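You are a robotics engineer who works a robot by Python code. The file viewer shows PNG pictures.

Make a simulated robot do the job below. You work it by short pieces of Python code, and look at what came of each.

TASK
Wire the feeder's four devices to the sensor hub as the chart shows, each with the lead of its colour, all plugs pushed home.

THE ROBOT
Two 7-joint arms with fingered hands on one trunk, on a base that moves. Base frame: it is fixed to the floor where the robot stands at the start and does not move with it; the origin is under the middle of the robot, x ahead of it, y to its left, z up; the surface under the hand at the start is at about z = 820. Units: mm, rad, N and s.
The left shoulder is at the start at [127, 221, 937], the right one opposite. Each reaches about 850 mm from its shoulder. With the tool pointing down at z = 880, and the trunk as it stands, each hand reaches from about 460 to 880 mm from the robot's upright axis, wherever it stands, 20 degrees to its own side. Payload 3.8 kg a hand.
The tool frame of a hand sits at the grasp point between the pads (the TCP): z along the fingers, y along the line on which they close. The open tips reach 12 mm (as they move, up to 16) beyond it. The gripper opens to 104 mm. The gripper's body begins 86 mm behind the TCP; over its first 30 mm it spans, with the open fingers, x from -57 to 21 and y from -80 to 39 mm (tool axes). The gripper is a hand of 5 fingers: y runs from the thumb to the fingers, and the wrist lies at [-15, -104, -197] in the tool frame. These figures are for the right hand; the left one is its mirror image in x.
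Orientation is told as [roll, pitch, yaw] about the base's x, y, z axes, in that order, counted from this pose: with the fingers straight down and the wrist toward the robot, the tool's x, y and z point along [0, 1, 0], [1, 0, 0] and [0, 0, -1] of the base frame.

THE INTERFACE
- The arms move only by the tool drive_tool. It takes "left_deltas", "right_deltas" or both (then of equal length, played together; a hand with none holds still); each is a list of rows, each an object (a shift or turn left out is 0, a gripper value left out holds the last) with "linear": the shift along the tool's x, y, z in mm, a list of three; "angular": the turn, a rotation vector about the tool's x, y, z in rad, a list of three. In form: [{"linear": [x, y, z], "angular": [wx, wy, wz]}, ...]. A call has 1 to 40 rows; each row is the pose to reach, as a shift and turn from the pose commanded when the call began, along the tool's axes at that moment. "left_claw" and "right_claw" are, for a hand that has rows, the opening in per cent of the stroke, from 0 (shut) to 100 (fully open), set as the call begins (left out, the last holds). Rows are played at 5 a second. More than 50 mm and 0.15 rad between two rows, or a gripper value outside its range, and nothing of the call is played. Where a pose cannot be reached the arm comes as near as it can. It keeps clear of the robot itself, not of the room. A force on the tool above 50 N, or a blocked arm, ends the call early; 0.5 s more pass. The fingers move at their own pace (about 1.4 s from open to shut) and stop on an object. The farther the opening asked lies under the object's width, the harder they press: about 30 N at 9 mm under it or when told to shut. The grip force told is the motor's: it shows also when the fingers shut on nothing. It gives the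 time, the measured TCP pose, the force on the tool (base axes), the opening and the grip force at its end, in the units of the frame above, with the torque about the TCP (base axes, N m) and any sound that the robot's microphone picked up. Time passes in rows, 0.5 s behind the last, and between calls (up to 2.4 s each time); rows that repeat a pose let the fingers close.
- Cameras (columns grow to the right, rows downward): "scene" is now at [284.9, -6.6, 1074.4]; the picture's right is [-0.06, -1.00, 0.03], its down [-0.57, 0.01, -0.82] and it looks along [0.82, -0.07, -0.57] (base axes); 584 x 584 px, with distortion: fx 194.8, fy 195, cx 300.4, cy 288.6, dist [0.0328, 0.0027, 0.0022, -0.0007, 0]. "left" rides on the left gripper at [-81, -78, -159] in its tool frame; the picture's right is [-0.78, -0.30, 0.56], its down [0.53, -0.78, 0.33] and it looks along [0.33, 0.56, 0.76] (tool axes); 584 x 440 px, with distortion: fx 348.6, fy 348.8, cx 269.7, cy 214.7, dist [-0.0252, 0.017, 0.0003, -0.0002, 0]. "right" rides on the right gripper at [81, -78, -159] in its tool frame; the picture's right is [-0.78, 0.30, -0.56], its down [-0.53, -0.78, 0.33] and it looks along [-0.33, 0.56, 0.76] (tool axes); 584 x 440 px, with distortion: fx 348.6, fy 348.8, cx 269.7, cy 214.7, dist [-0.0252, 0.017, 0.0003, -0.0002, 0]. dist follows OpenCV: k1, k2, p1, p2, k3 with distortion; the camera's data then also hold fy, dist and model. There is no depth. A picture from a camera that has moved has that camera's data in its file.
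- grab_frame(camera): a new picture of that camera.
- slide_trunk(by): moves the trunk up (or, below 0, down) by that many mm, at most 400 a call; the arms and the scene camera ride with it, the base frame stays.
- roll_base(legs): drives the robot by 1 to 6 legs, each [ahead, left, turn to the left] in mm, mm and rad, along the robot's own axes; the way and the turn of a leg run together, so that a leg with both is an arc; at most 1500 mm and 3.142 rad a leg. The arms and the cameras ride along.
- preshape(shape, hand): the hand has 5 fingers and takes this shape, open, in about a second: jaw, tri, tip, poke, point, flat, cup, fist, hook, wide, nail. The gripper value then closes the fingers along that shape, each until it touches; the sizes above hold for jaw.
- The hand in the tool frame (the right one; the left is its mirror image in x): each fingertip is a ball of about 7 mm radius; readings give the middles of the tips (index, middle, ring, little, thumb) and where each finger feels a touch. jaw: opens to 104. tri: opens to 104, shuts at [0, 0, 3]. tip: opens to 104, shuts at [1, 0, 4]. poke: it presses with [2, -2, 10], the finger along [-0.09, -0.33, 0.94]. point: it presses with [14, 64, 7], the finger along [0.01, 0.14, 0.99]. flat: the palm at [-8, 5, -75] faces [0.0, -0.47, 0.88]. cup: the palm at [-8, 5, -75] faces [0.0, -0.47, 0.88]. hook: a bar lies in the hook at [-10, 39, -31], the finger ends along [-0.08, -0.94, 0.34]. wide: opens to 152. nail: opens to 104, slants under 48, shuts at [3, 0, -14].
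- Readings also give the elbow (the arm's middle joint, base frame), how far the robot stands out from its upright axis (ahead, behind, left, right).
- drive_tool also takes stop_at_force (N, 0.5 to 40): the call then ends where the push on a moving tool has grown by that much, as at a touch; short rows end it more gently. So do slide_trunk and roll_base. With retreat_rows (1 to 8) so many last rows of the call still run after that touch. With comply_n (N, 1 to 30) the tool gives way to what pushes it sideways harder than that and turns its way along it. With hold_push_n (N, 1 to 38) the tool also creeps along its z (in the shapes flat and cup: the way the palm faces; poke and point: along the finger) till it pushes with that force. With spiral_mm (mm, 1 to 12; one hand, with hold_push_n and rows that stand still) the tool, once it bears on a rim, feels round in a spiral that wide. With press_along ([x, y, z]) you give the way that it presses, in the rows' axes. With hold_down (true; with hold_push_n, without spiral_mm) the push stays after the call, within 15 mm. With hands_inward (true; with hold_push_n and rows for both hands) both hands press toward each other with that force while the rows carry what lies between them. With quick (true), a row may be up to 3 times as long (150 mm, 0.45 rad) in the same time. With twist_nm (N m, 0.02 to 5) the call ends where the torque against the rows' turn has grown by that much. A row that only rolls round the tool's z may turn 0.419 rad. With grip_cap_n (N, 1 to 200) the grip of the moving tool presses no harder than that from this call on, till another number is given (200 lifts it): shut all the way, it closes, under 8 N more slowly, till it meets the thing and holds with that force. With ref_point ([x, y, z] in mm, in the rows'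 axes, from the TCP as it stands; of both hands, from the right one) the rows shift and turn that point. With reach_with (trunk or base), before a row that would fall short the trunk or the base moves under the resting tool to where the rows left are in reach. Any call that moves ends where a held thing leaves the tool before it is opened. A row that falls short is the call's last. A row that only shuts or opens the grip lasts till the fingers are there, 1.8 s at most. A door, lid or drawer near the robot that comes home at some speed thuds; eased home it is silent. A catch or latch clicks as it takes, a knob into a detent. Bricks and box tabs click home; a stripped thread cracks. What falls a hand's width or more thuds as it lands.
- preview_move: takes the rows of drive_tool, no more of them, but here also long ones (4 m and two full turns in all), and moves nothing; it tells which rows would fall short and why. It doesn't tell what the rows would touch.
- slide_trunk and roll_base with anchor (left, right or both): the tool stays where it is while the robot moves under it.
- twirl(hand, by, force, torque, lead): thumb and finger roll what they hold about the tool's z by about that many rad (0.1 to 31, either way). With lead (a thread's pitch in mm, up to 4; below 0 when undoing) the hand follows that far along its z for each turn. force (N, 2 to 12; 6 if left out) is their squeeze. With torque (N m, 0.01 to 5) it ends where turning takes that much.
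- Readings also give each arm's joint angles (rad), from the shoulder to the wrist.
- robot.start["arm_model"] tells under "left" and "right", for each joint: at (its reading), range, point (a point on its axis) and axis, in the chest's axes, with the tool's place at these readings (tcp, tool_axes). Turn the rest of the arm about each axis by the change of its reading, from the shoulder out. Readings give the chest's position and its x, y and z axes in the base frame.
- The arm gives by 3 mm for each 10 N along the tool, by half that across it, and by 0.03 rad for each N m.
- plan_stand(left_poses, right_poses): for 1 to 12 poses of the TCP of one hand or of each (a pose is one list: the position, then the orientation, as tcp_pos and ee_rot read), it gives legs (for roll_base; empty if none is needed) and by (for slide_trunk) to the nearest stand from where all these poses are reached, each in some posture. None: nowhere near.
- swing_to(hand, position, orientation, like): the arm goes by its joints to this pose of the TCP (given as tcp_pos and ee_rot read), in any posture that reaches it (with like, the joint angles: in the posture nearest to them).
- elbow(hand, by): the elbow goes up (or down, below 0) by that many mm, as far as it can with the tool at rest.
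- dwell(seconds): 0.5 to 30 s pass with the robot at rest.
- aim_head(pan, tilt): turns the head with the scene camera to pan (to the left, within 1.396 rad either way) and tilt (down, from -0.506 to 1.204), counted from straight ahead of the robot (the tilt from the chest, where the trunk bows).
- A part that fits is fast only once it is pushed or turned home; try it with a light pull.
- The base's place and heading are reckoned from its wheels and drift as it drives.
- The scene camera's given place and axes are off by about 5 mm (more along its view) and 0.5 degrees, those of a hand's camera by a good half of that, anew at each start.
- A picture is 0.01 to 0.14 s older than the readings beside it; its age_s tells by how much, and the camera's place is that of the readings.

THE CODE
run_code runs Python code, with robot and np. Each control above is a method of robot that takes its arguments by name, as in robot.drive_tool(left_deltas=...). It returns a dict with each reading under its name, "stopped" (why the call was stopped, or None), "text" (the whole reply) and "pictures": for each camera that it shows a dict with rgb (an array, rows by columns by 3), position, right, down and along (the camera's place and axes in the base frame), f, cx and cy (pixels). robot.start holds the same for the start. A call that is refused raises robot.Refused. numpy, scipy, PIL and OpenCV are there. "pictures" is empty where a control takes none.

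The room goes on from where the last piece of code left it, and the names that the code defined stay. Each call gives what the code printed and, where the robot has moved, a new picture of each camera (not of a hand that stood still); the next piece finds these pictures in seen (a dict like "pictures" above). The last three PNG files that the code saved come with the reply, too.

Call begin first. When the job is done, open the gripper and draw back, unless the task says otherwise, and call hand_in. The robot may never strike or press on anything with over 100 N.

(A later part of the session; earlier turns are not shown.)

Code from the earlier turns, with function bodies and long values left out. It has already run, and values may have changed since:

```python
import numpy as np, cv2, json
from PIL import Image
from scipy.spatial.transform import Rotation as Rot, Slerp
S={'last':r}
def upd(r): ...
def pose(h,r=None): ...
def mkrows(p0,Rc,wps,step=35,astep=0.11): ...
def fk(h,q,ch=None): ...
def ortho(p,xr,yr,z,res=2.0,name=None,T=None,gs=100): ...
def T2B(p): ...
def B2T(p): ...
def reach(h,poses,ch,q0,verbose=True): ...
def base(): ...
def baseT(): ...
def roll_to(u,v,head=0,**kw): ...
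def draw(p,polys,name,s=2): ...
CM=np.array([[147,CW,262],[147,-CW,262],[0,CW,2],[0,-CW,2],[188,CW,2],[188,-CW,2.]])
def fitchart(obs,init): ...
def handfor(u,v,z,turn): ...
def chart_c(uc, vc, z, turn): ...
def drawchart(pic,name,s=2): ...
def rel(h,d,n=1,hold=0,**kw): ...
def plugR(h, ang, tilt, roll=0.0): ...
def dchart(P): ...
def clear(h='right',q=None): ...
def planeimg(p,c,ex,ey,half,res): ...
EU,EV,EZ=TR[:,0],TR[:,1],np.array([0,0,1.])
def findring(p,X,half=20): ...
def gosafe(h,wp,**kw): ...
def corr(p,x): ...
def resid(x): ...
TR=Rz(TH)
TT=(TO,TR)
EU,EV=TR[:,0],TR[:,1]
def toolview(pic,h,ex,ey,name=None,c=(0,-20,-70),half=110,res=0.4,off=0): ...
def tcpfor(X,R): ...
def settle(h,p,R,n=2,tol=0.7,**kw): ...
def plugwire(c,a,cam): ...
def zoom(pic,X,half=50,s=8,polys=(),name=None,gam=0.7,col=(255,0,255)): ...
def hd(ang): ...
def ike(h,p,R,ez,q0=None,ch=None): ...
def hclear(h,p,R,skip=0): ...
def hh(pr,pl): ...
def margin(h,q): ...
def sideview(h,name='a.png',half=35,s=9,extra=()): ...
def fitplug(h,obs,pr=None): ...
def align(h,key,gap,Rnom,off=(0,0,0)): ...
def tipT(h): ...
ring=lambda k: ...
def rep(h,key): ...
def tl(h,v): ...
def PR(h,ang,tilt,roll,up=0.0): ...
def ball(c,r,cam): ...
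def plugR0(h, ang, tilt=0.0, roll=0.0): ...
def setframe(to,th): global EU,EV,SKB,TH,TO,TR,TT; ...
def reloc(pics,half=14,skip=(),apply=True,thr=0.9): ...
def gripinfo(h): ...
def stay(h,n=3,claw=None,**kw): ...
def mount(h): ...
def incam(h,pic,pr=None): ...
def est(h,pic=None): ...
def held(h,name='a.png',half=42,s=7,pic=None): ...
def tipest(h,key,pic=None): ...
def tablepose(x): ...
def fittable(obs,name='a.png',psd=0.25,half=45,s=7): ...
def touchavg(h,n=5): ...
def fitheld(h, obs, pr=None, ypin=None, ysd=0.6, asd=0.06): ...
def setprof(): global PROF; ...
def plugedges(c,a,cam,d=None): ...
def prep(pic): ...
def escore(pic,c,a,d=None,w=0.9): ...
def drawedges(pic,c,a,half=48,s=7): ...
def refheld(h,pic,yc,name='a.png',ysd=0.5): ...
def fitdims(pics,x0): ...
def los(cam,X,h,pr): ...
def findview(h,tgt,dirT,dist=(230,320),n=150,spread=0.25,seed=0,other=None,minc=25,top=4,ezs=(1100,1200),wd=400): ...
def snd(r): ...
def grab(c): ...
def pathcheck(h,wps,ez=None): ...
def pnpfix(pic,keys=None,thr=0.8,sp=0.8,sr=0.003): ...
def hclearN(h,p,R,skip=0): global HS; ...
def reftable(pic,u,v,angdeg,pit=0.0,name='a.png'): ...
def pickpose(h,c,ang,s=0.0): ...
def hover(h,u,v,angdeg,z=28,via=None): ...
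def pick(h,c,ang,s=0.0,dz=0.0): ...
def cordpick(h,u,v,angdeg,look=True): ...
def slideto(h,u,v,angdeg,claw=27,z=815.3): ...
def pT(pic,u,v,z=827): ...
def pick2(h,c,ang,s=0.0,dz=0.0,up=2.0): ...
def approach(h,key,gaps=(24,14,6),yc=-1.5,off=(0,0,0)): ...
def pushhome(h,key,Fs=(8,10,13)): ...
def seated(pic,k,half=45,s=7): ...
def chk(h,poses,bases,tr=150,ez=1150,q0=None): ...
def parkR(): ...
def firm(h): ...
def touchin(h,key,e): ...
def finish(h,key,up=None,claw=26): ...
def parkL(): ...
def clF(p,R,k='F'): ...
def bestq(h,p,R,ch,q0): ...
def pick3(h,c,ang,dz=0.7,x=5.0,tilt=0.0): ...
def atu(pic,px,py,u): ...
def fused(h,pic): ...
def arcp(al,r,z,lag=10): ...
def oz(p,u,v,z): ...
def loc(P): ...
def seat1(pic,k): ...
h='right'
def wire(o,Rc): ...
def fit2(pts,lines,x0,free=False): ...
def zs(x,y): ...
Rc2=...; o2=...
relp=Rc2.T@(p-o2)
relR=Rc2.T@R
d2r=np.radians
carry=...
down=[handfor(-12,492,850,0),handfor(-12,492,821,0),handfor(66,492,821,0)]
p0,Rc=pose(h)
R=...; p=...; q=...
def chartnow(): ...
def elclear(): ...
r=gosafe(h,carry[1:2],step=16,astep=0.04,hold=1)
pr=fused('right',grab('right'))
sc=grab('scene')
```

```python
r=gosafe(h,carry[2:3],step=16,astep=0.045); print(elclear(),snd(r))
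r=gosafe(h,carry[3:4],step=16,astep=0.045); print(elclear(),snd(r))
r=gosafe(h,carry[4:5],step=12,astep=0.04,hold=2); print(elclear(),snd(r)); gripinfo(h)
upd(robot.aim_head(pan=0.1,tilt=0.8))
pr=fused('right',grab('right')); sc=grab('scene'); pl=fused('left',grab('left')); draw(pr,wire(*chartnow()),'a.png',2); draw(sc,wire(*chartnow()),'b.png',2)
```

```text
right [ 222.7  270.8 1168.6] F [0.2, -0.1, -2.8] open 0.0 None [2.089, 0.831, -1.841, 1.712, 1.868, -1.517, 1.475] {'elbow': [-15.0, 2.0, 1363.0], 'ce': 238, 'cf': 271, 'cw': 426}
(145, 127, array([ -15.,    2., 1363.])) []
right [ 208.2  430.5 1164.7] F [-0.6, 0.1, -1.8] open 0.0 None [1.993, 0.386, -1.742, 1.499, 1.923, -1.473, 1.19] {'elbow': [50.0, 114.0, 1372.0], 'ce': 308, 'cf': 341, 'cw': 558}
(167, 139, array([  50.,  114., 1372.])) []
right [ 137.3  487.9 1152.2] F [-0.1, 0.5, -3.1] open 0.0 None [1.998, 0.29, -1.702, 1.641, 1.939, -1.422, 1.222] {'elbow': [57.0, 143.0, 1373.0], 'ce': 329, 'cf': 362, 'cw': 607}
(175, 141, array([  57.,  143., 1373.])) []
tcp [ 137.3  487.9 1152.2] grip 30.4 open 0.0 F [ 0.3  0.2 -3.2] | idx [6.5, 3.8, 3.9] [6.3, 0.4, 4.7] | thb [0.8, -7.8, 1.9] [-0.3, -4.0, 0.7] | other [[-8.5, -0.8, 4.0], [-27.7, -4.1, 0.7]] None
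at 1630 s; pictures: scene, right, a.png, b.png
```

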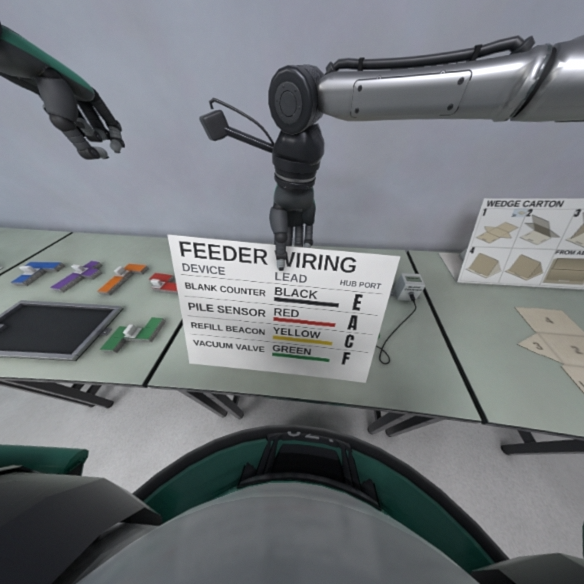

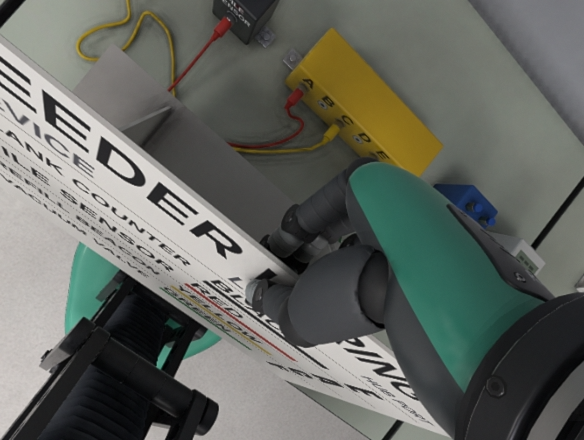

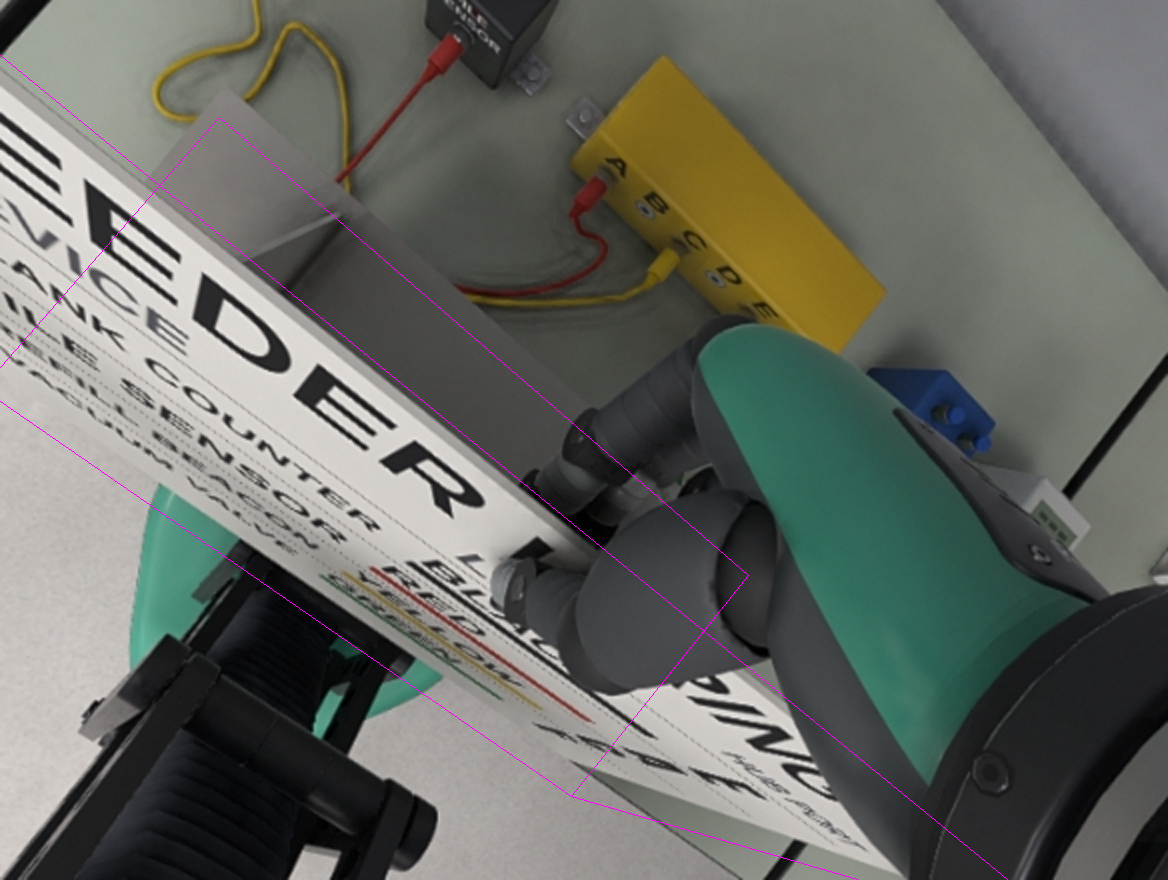

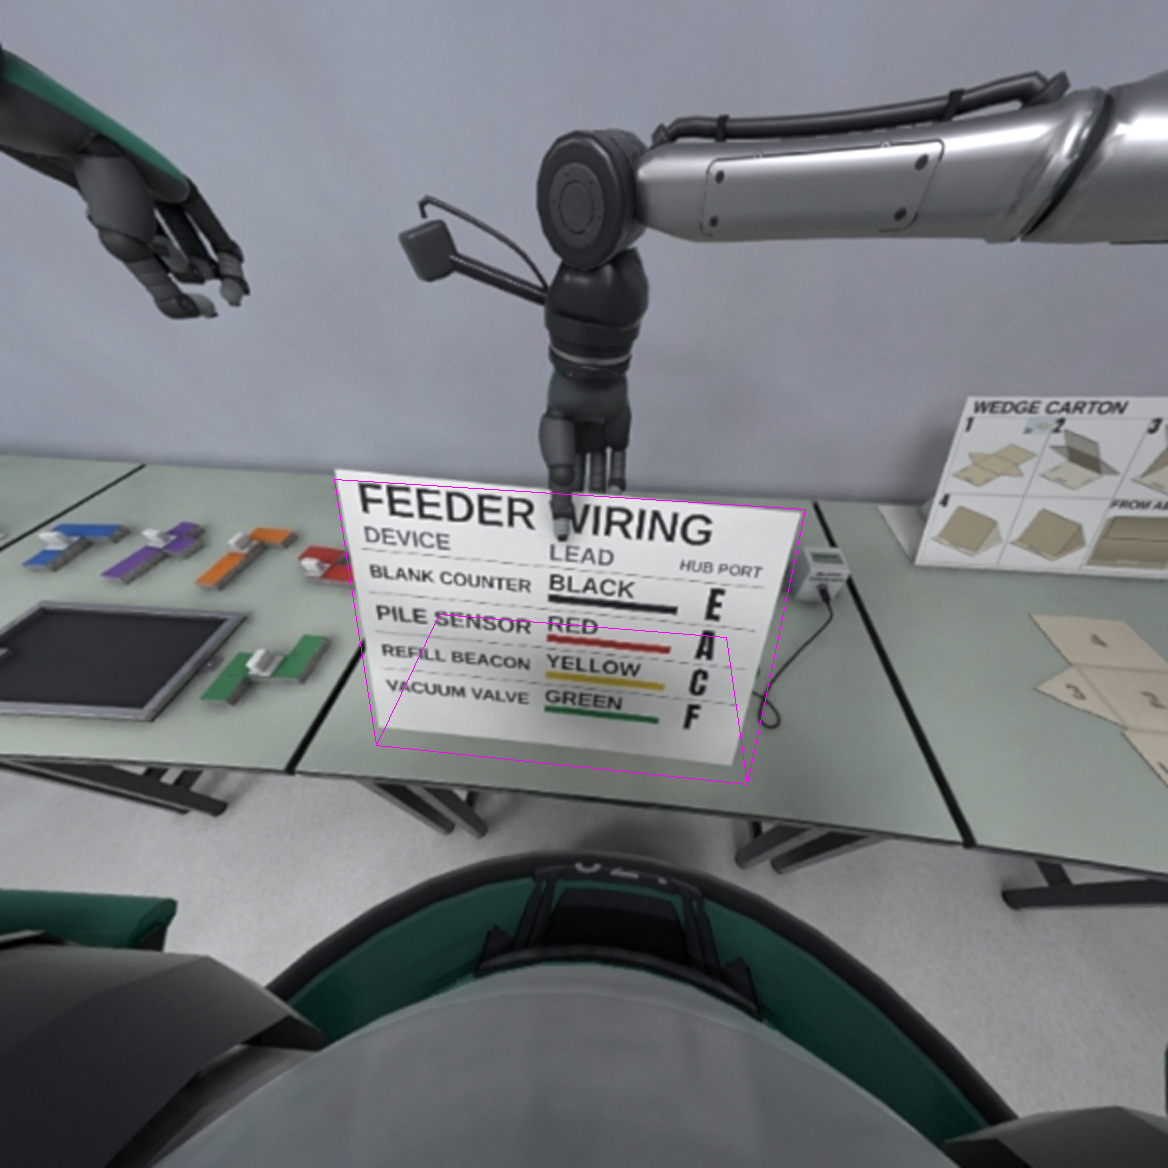

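```python
o2,Rc2=fit2([(pr,4,231,91,1),(sc,0,335,469,.5),(sc,1,804,511,.5),(sc,2,378,726,.5),(sc,3,733,765,.5)],[(pr,0,1,0,85,1),(pr,0,1,430,425,1),(pr,2,3,0,375,1),(pr,2,3,560,760,1),(pr,4,5,560,385,1),(pr,1,3,900,878,.5)],[20,490,0,100,0,0],free=True)
p,R=pose(h); relp_new=Rc2.T@(p-o2); relR_new=Rc2.T@R; print(relp_new,relR_new.round(2).tolist()); print([B2T(o2+Rc2@c).round().tolist() for c in CM])
draw(pr,wire(o2,Rc2),'a.png',2)
ortho(pr,(150,400),(400,850),823,0.4,'b.png',T=TT,gs=50)
Image.fromarray(pl['rgb']).save('c.png')
```

```text
[ 18.7 492.9] -0.1 [100.6   1.8  -3.5] [-1.7  0.1 -0.5  1.2  1.9  0.3  0.8  2.1  2.3  1.9  1.2 -0.5  0.7  0.9
  0.9  1.3]
[132.6   1.7 222.8] [[-0.09, 0.78, -0.62], [0.99, 0.12, 0.0], [0.08, -0.62, -0.78]]
[[149.0, 694.0, 1198.0], [149.0, 275.0, 1186.0], [19.0, 703.0, 930.0], [19.0, 283.0, 917.0], [206.0, 702.0, 942.0], [206.0, 283.0, 929.0]]
at 1630 s; pictures: a.png, b.png, c.png
```

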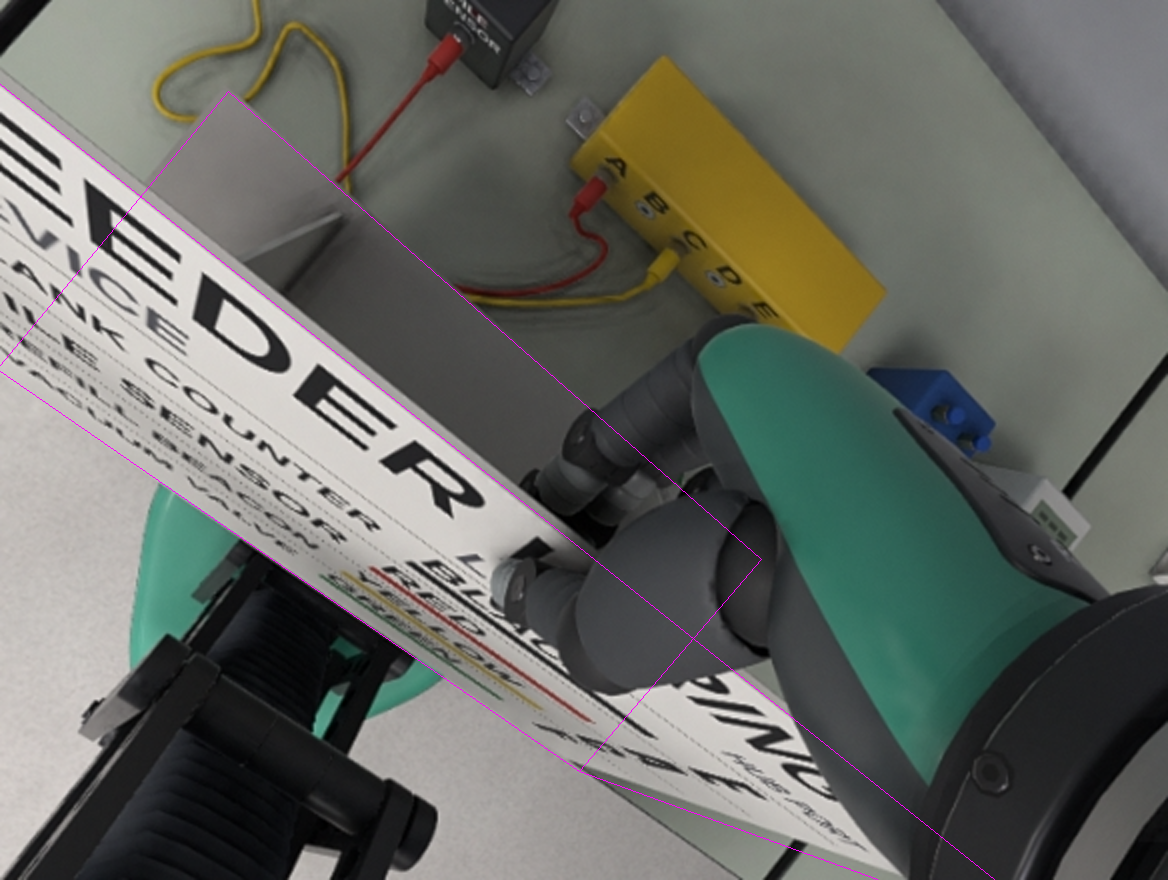

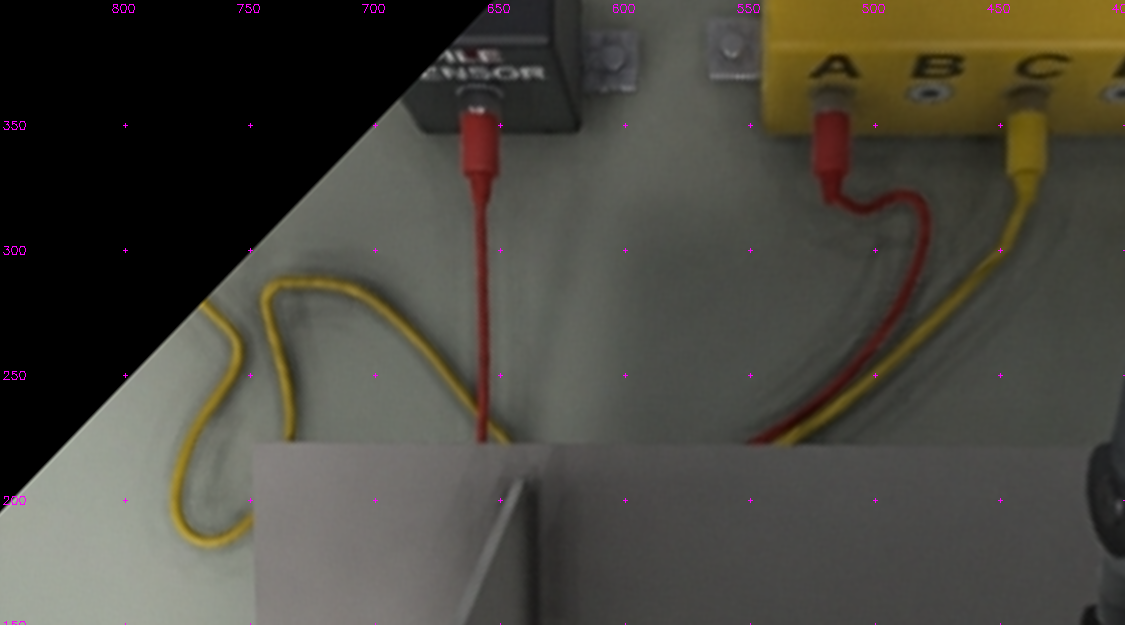

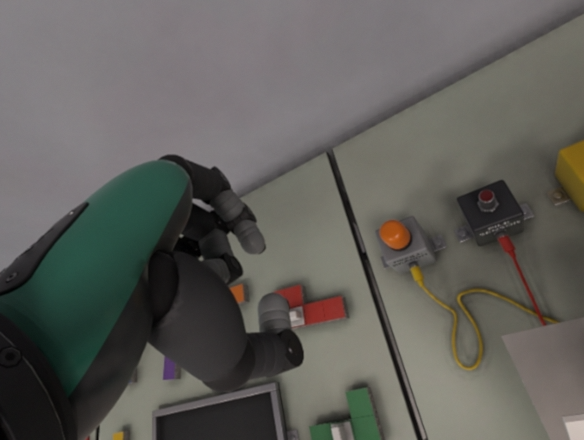

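```python
relp,relR=relp_new,relR_new
p,R=pose(h)
r=gosafe(h,[(T2B([118,503,1075]),R)],step=10,hold=3); print(r['right_mean force'],snd(r))
for i in range(9):
    r=rel(h,[0,0,-3],1,4); F=np.array(r['right_mean force'])@TR; print(B2T(pose(h)[0]),F.round(2).tolist(),r['right_moment'],snd(r))
    if F[2]>-2.0: break
pr=fused('right',grab('right')); sc=grab('scene'); draw(pr,wire(*chartnow()),'a.png',2); draw(sc,wire(*chartnow()),'b.png',2)
```

```text
right [ 118.1  503.8 1076.2] F [-0.9, -0.6, -2.7] open 0.0 None [1.895, 0.253, -1.791, 1.724, 1.813, -1.279, 1.323] {'elbow': [67.0, 152.0, 1347.0], 'ce': 317, 'cf': 350, 'cw': 582}
[0.05, 0.17, -3.26] []
[ 117.5  503.6 1071.9] [0.0, -0.19, -2.6] [-0.04, -0.09, 0.02] []
[ 118.3  504.  1070.7] [0.04, 0.12, -2.95] [-0.03, -0.12, 0.0] []
[ 117.9  501.6 1066.6] [-0.17, -0.02, -2.95] [-0.04, -0.07, -0.01] []
[ 117.7  502.1 1062.5] [0.27, 0.06, -2.48] [-0.04, -0.08, 0.03] []
[ 118.4  502.  1059.9] [0.11, 0.1, -2.19] [-0.04, -0.07, 0.01] []
[ 119.3  502.9 1057.7] [0.32, 0.13, -1.85] [-0.05, -0.05, 0.02] []
at 1639 s; pictures: scene, right, a.png, b.png
```

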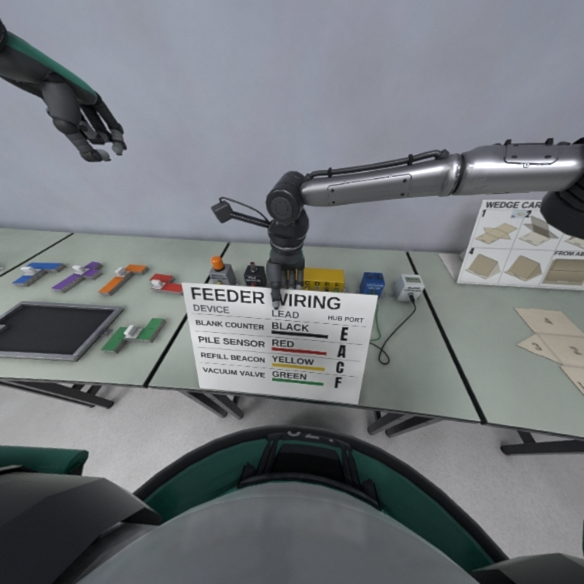

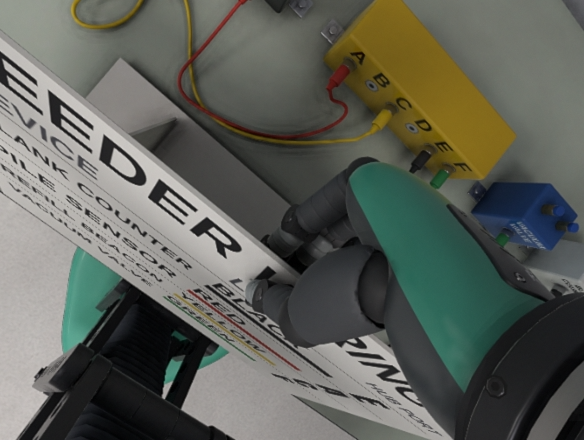

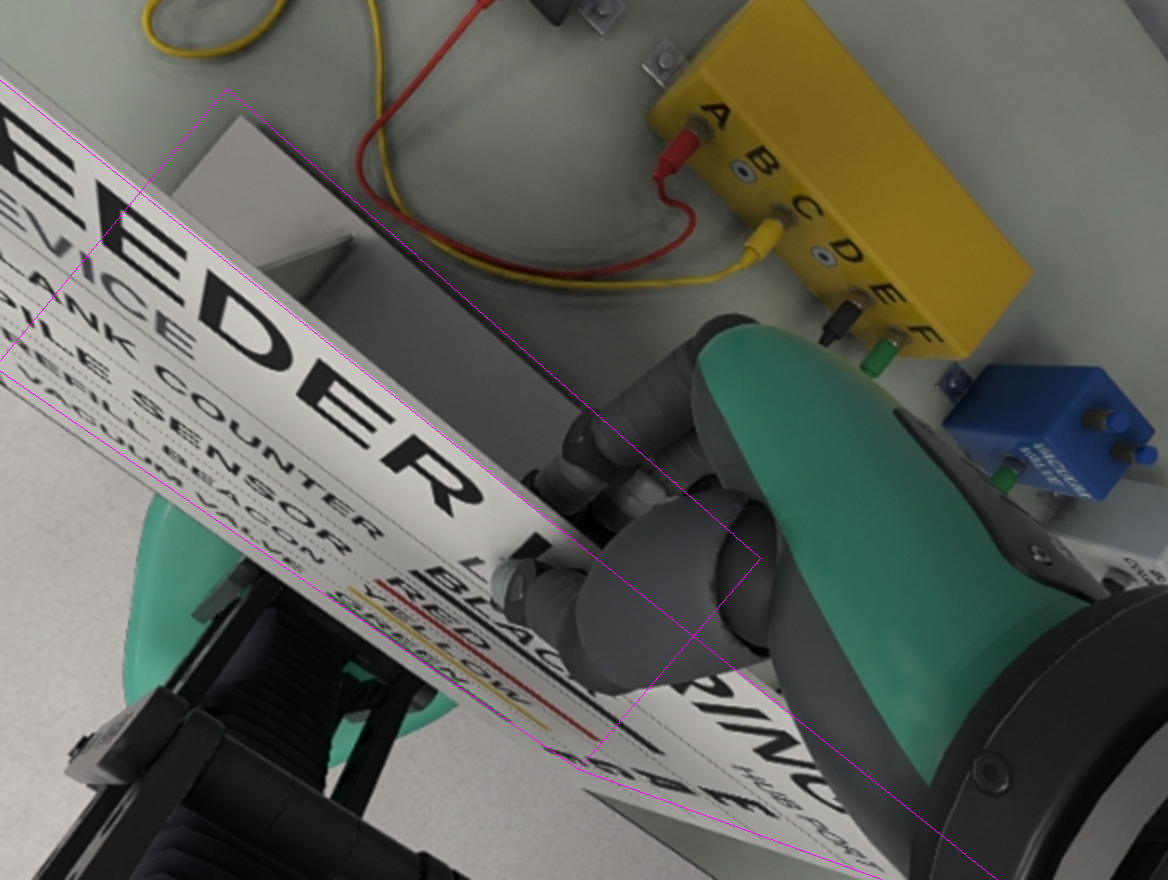

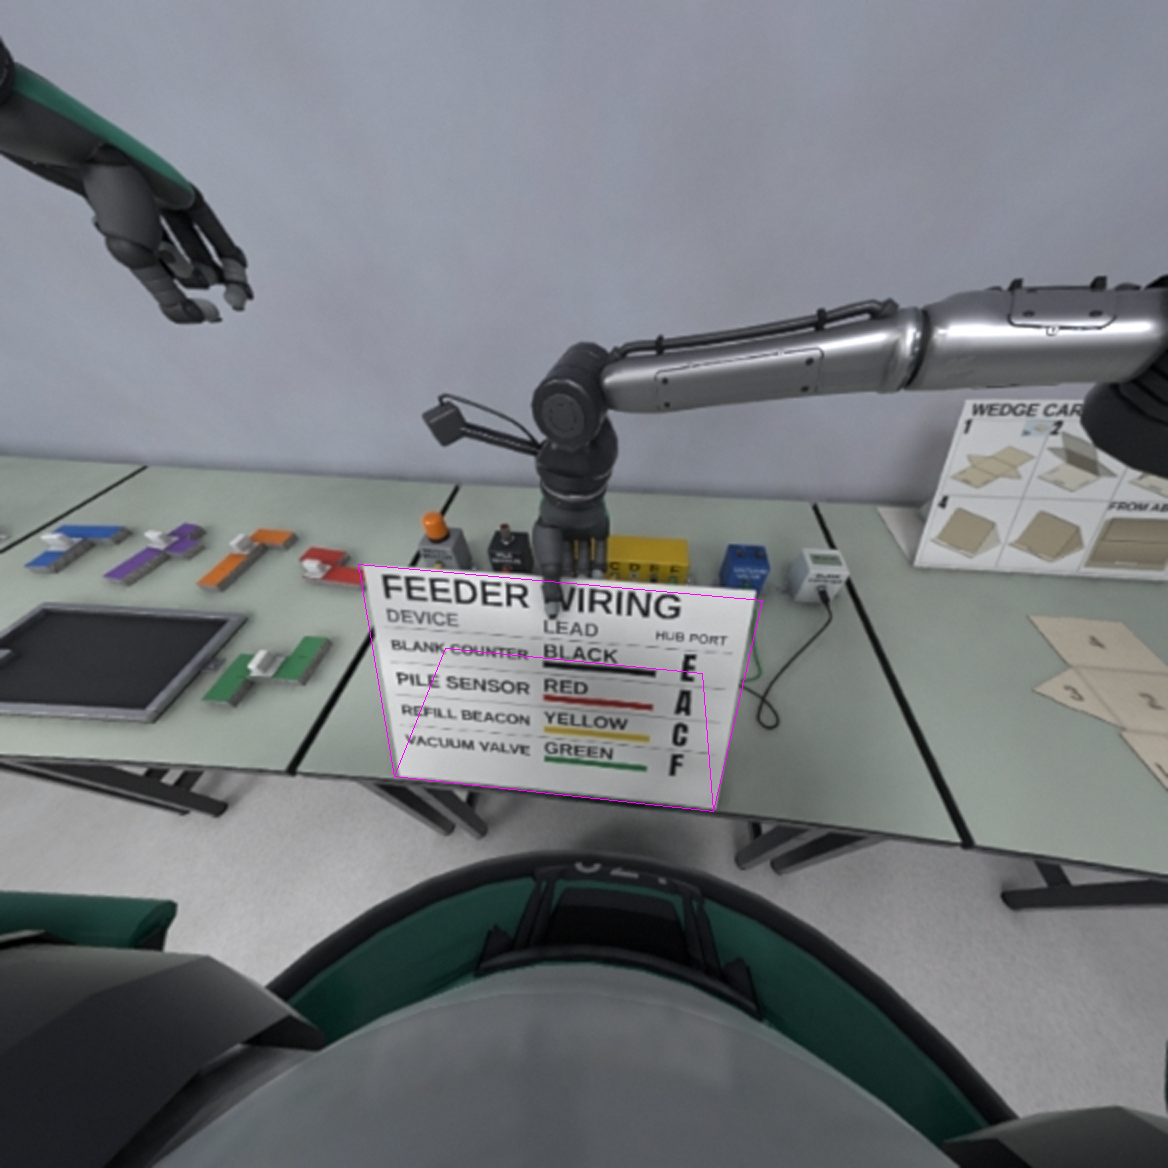

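```python
for i in range(5):
    r=rel(h,EU*3-EZ*1.5,1,4); F=np.array(r['right_mean force'])@TR; print(B2T(pose(h)[0]),F.round(2).tolist(),r['right_moment'],snd(r))
    if F[2]>-0.5: break
pr=fused('right',grab('right')); sc=grab('scene'); pl=fused('left',grab('left'))
ortho(pr,(100,400),(400,850),823,0.4,'b.png',T=TT,gs=50); Image.fromarray(pl['rgb']).save('c.png')
```

```text
[ 121.4  502.9 1056.7] [0.05, 0.14, -2.3] [-0.05, -0.08, 0.01] []
[ 123.9  505.5 1054.8] [0.24, -0.35, -2.29] [-0.09, -0.06, -0.01] []
[ 125.6  502.6 1052.3] [0.16, 0.09, -1.03] [-0.04, -0.01, 0.04] []
[ 129.1  502.8 1052.3] [-1.07, 0.47, 0.91] [-0.05, -0.05, 0.01] []
at 1644 s; pictures: scene, right, b.png, c.png
```

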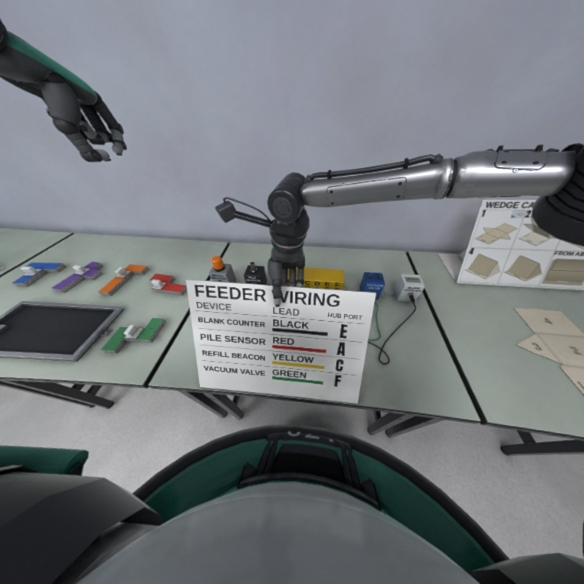

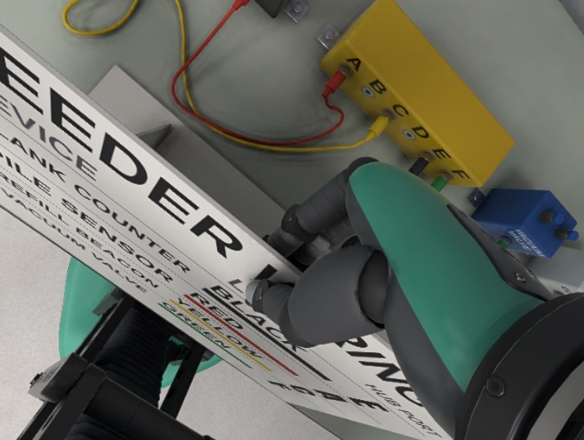

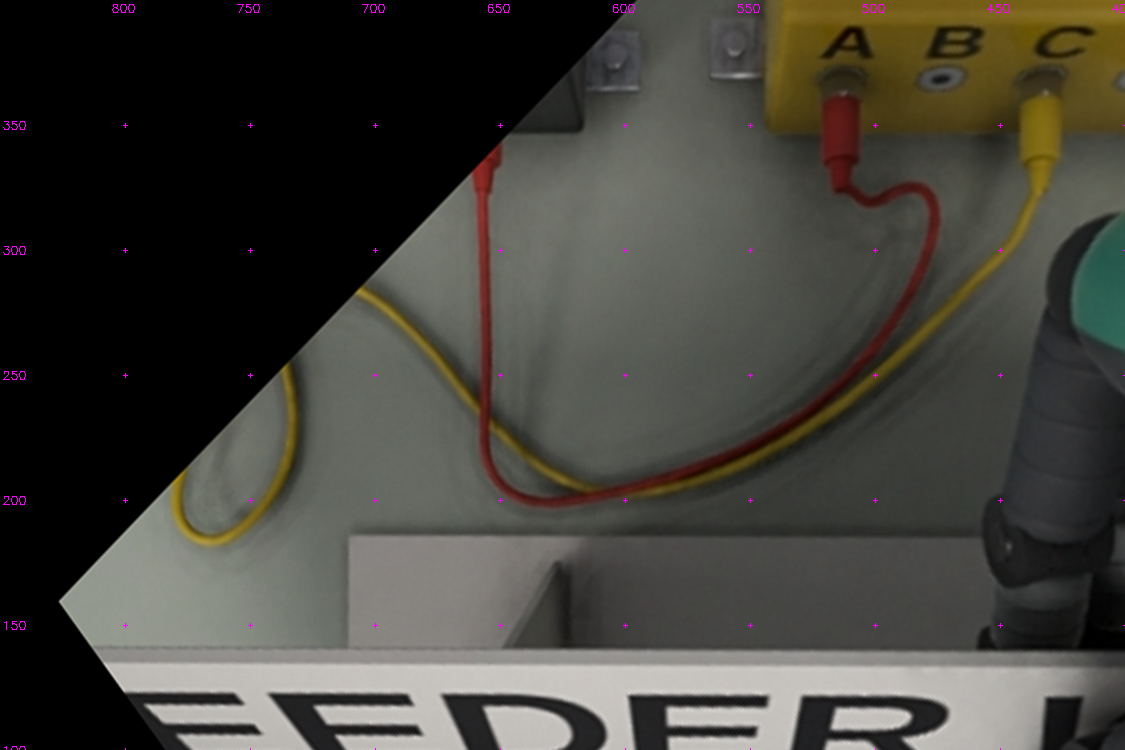

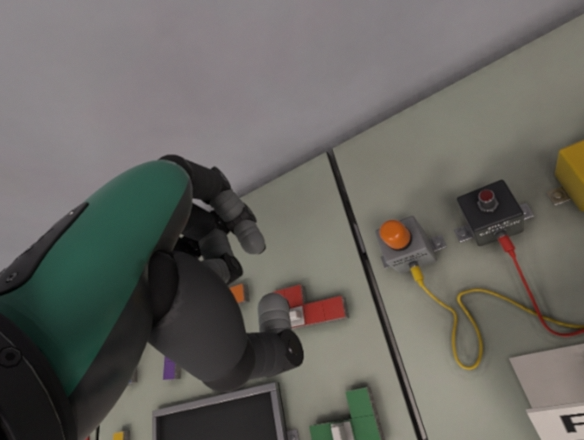

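```python
rel(h,EZ*1.0,1,1)
for i in range(4):
    r=rel(h,EU*10-EV*1.3,4,3); F=np.array(r['right_mean force'])@TR; print(B2T(pose(h)[0]),F.round(2).tolist(),r['right_moment'],snd(r))
    if abs(F[0])>5 or F[2]>3: break
pr=fused('right',grab('right')); sc=grab('scene'); pl=fused('left',grab('left'))
ortho(pr,(100,400),(400,850),823,0.4,'b.png',T=TT,gs=50); Image.fromarray(pl['rgb']).save('c.png')
```

```text
[ 139.3  503.1 1052.8] [-0.04, -0.03, -1.97] [-0.05, -0.04, 0.0] []
[ 150.   501.7 1052.4] [-0.39, -0.09, -1.35] [-0.01, -0.05, -0.01] []
[ 160.4  498.9 1053.3] [-0.22, 0.12, -2.42] [0.0, -0.08, 0.01] []
[ 169.1  499.  1052.3] [-0.8, 0.15, -1.53] [-0.02, -0.08, -0.02] []
at 1650 s; pictures: scene, right, b.png, c.png
```

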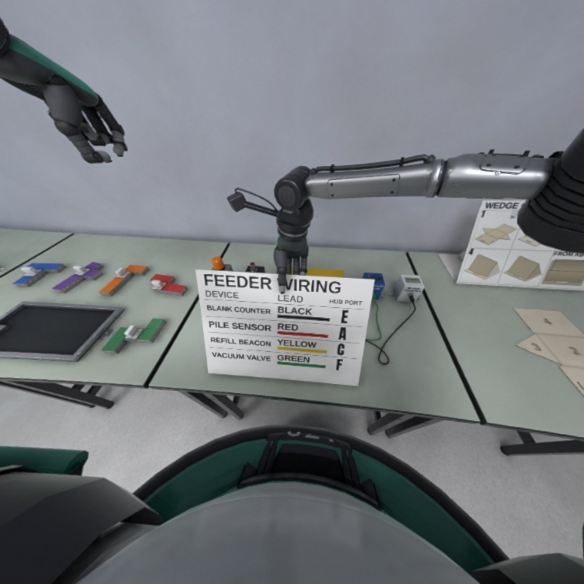

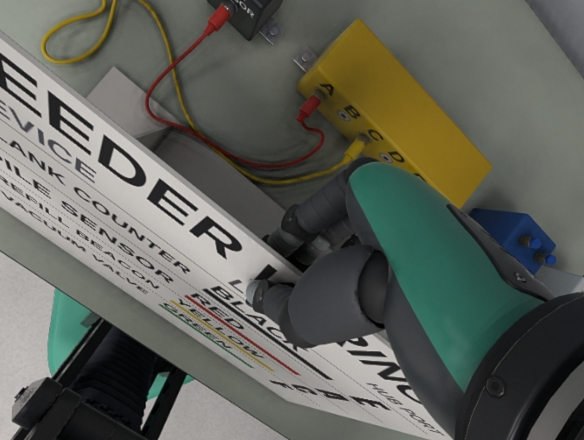

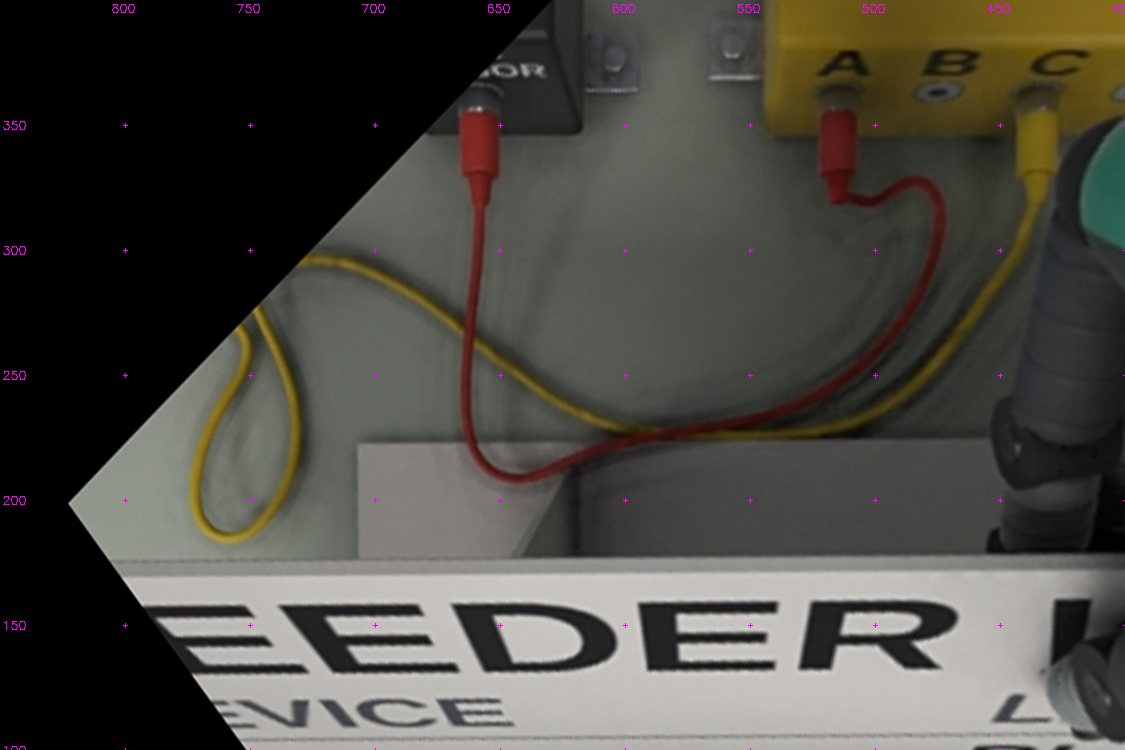

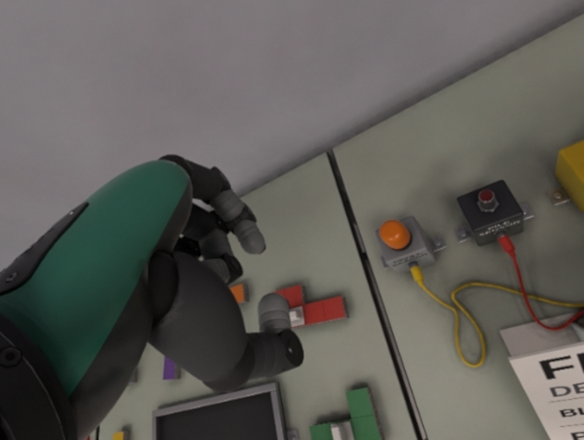

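```python
for i in range(4):
    r=rel(h,EU*9.5-EV*1.8-EZ*0.1,4,3); F=np.array(r['right_mean force'])@TR; print(B2T(pose(h)[0]),F.round(2).tolist(),r['right_moment'],snd(r))
    if abs(F[0])>4 or F[2]>3: break
pr=fused('right',grab('right')); sc=grab('scene'); pl=fused('left',grab('left'))
ortho(pr,(100,400),(400,850),823,0.4,'b.png',T=TT,gs=50); Image.fromarray(pl['rgb']).save('c.png')
```

```text
[ 179.6  497.3 1053.1] [-1.74, 1.41, 3.41] [-0.04, -0.03, 0.01] []
at 1652 s; pictures: scene, right, b.png, c.png
```

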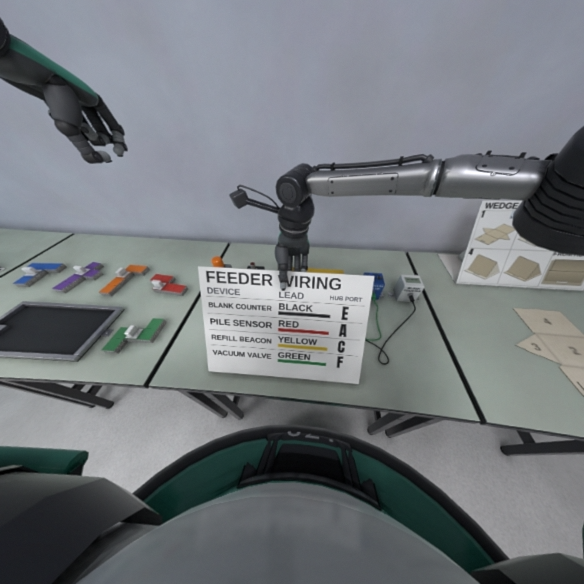

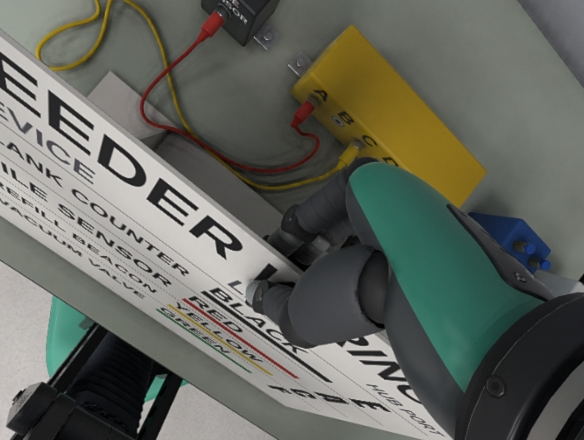

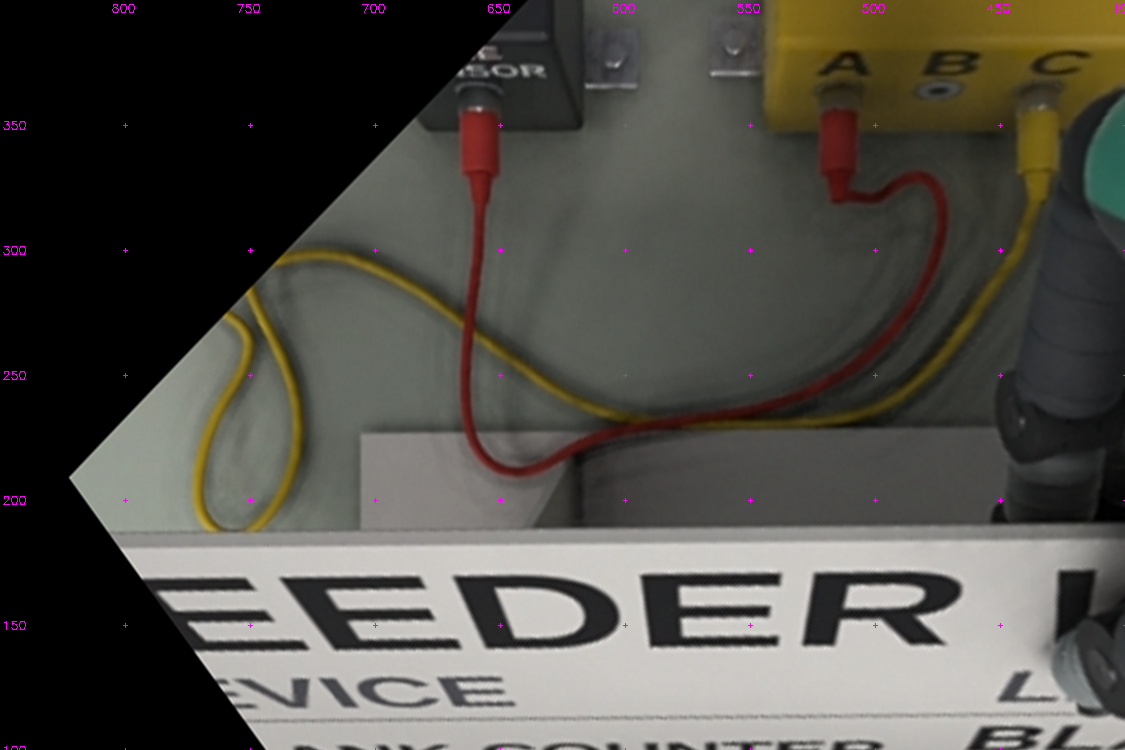

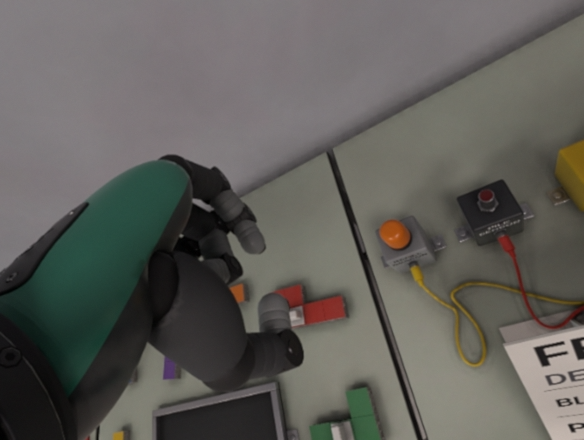

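```python
for i in range(3):
    r=rel(h,EZ*0.9,1,4); F=np.array(r['right_mean force'])@TR; print('up',B2T(pose(h)[0]),F.round(2).tolist())
    if F[2]<-1.2: break
for i in range(5):
    up=0.7 if F[2]>-0.8 else 0
    r=rel(h,EU*6-EV*1.0+EZ*up,3,3); F=np.array(r['right_mean force'])@TR; print(B2T(pose(h)[0]),F.round(2).tolist(),r['right_moment'],snd(r))
    if abs(F[0])>4 or F[2]>3: break
pr=fused('right',grab('right')); sc=grab('scene'); pl=fused('left',grab('left'))
ortho(pr,(100,400),(400,850),823,0.4,'b.png',T=TT,gs=50); Image.fromarray(pl['rgb']).save('c.png')
```

```text
up [ 180.1  496.9 1053.6] [-1.44, 0.56, 1.03]
up [ 179.7  496.2 1053.6] [-0.35, -0.11, -2.35]
[ 184.5  494.9 1053.3] [0.01, 0.01, -2.21] [0.0, -0.06, 0.03] []
[ 190.7  494.6 1053.5] [-0.43, 0.14, -2.4] [0.01, -0.06, 0.04] []
[ 197.9  493.4 1053.2] [-0.18, 0.02, -2.86] [0.01, -0.01, -0.03] []
[ 204.   493.5 1054.2] [-0.37, 0.22, -2.06] [-0.03, -0.05, 0.01] []
[ 209.2  491.9 1054.9] [-0.59, -0.08, -1.9] [-0.03, -0.05, 0.03] []
at 1661 s; pictures: scene, right, b.png, c.png
```

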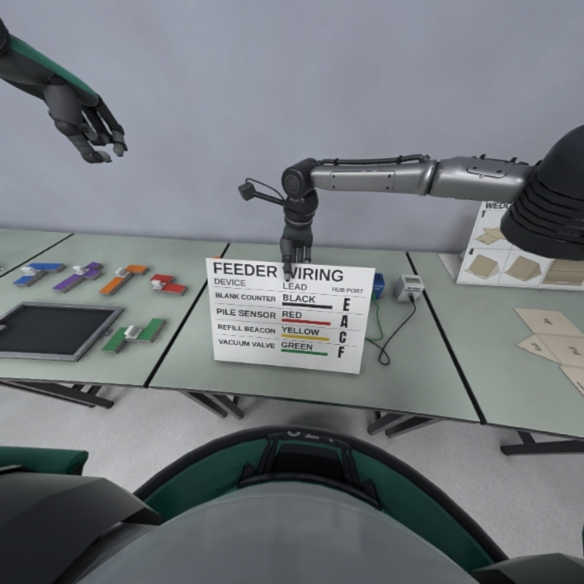

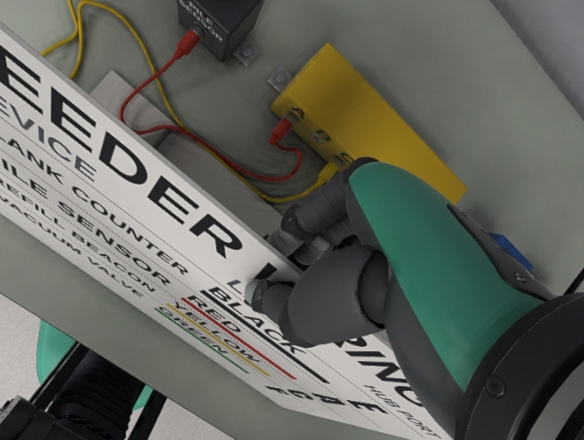

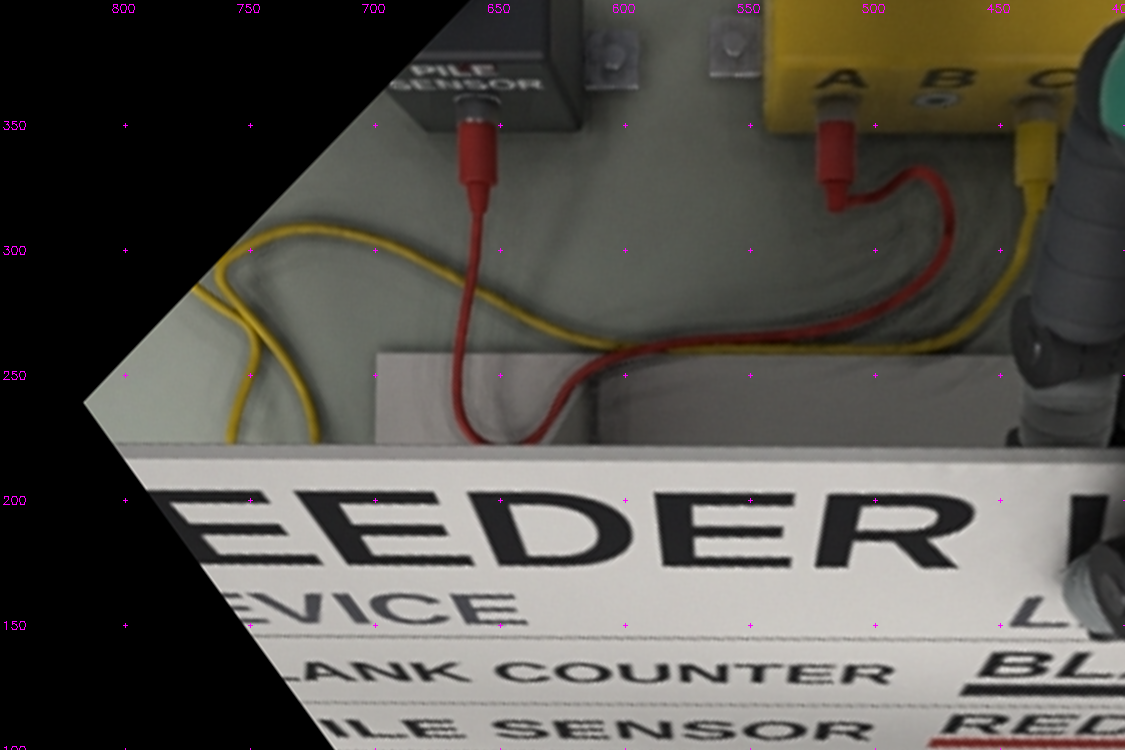

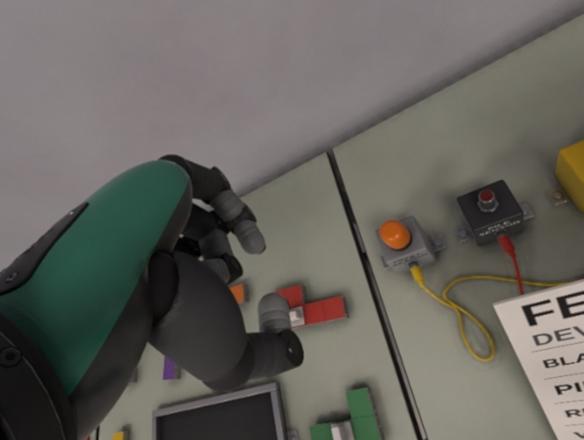

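```python
for i in range(4):
    r=rel(h,-EU*1.5-EZ*0.8,1,4); F=np.array(r['right_mean force'])@TR; print(B2T(pose(h)[0]),F.round(2).tolist(),snd(r))
    if F[2]>-0.6: break
r=stay(h,5,claw=15); print(snd(r)); r=stay(h,6,claw=65); gripinfo(h); print(snd(r))
p,R=pose(h); up=EU*0.5+EZ*0.866
r=gosafe(h,[(p+up*60,R),(p+up*90+EZ*50,R)],step=10,stop_at_force=3,hold=1); print(snd(r))
pr=fused('right',grab('right')); sc=grab('scene')
oH=T2B([71,489.5,821]); draw(pr,wire(oH,TR),'a.png',2); draw(sc,wire(T2B([83,485,821]),TR),'b.png',2)
```

```text
[ 205.9  490.9 1053.2] [-0.83, 0.11, -0.44] []
[]
tcp [ 206.2  490.9 1053.2] grip 0.0 open 65.6 F [-0.1  0.1  0. ] | idx [6.0, 39.7, 3.7] None | thb [0.1, -42.1, 2.9] None | other [] None
[]
right [ 251.1  491.2 1182.6] F [-0.4, 0.1, 0.3] open 65.6 None [1.957, 0.052, -1.712, 1.0, 1.969, -1.555, 0.843] {'elbow': [65.0, 211.0, 1362.0], 'ce': 373, 'cf': 406, 'cw': 626}
[]
at 1672 s; pictures: scene, right, a.png, b.png
```

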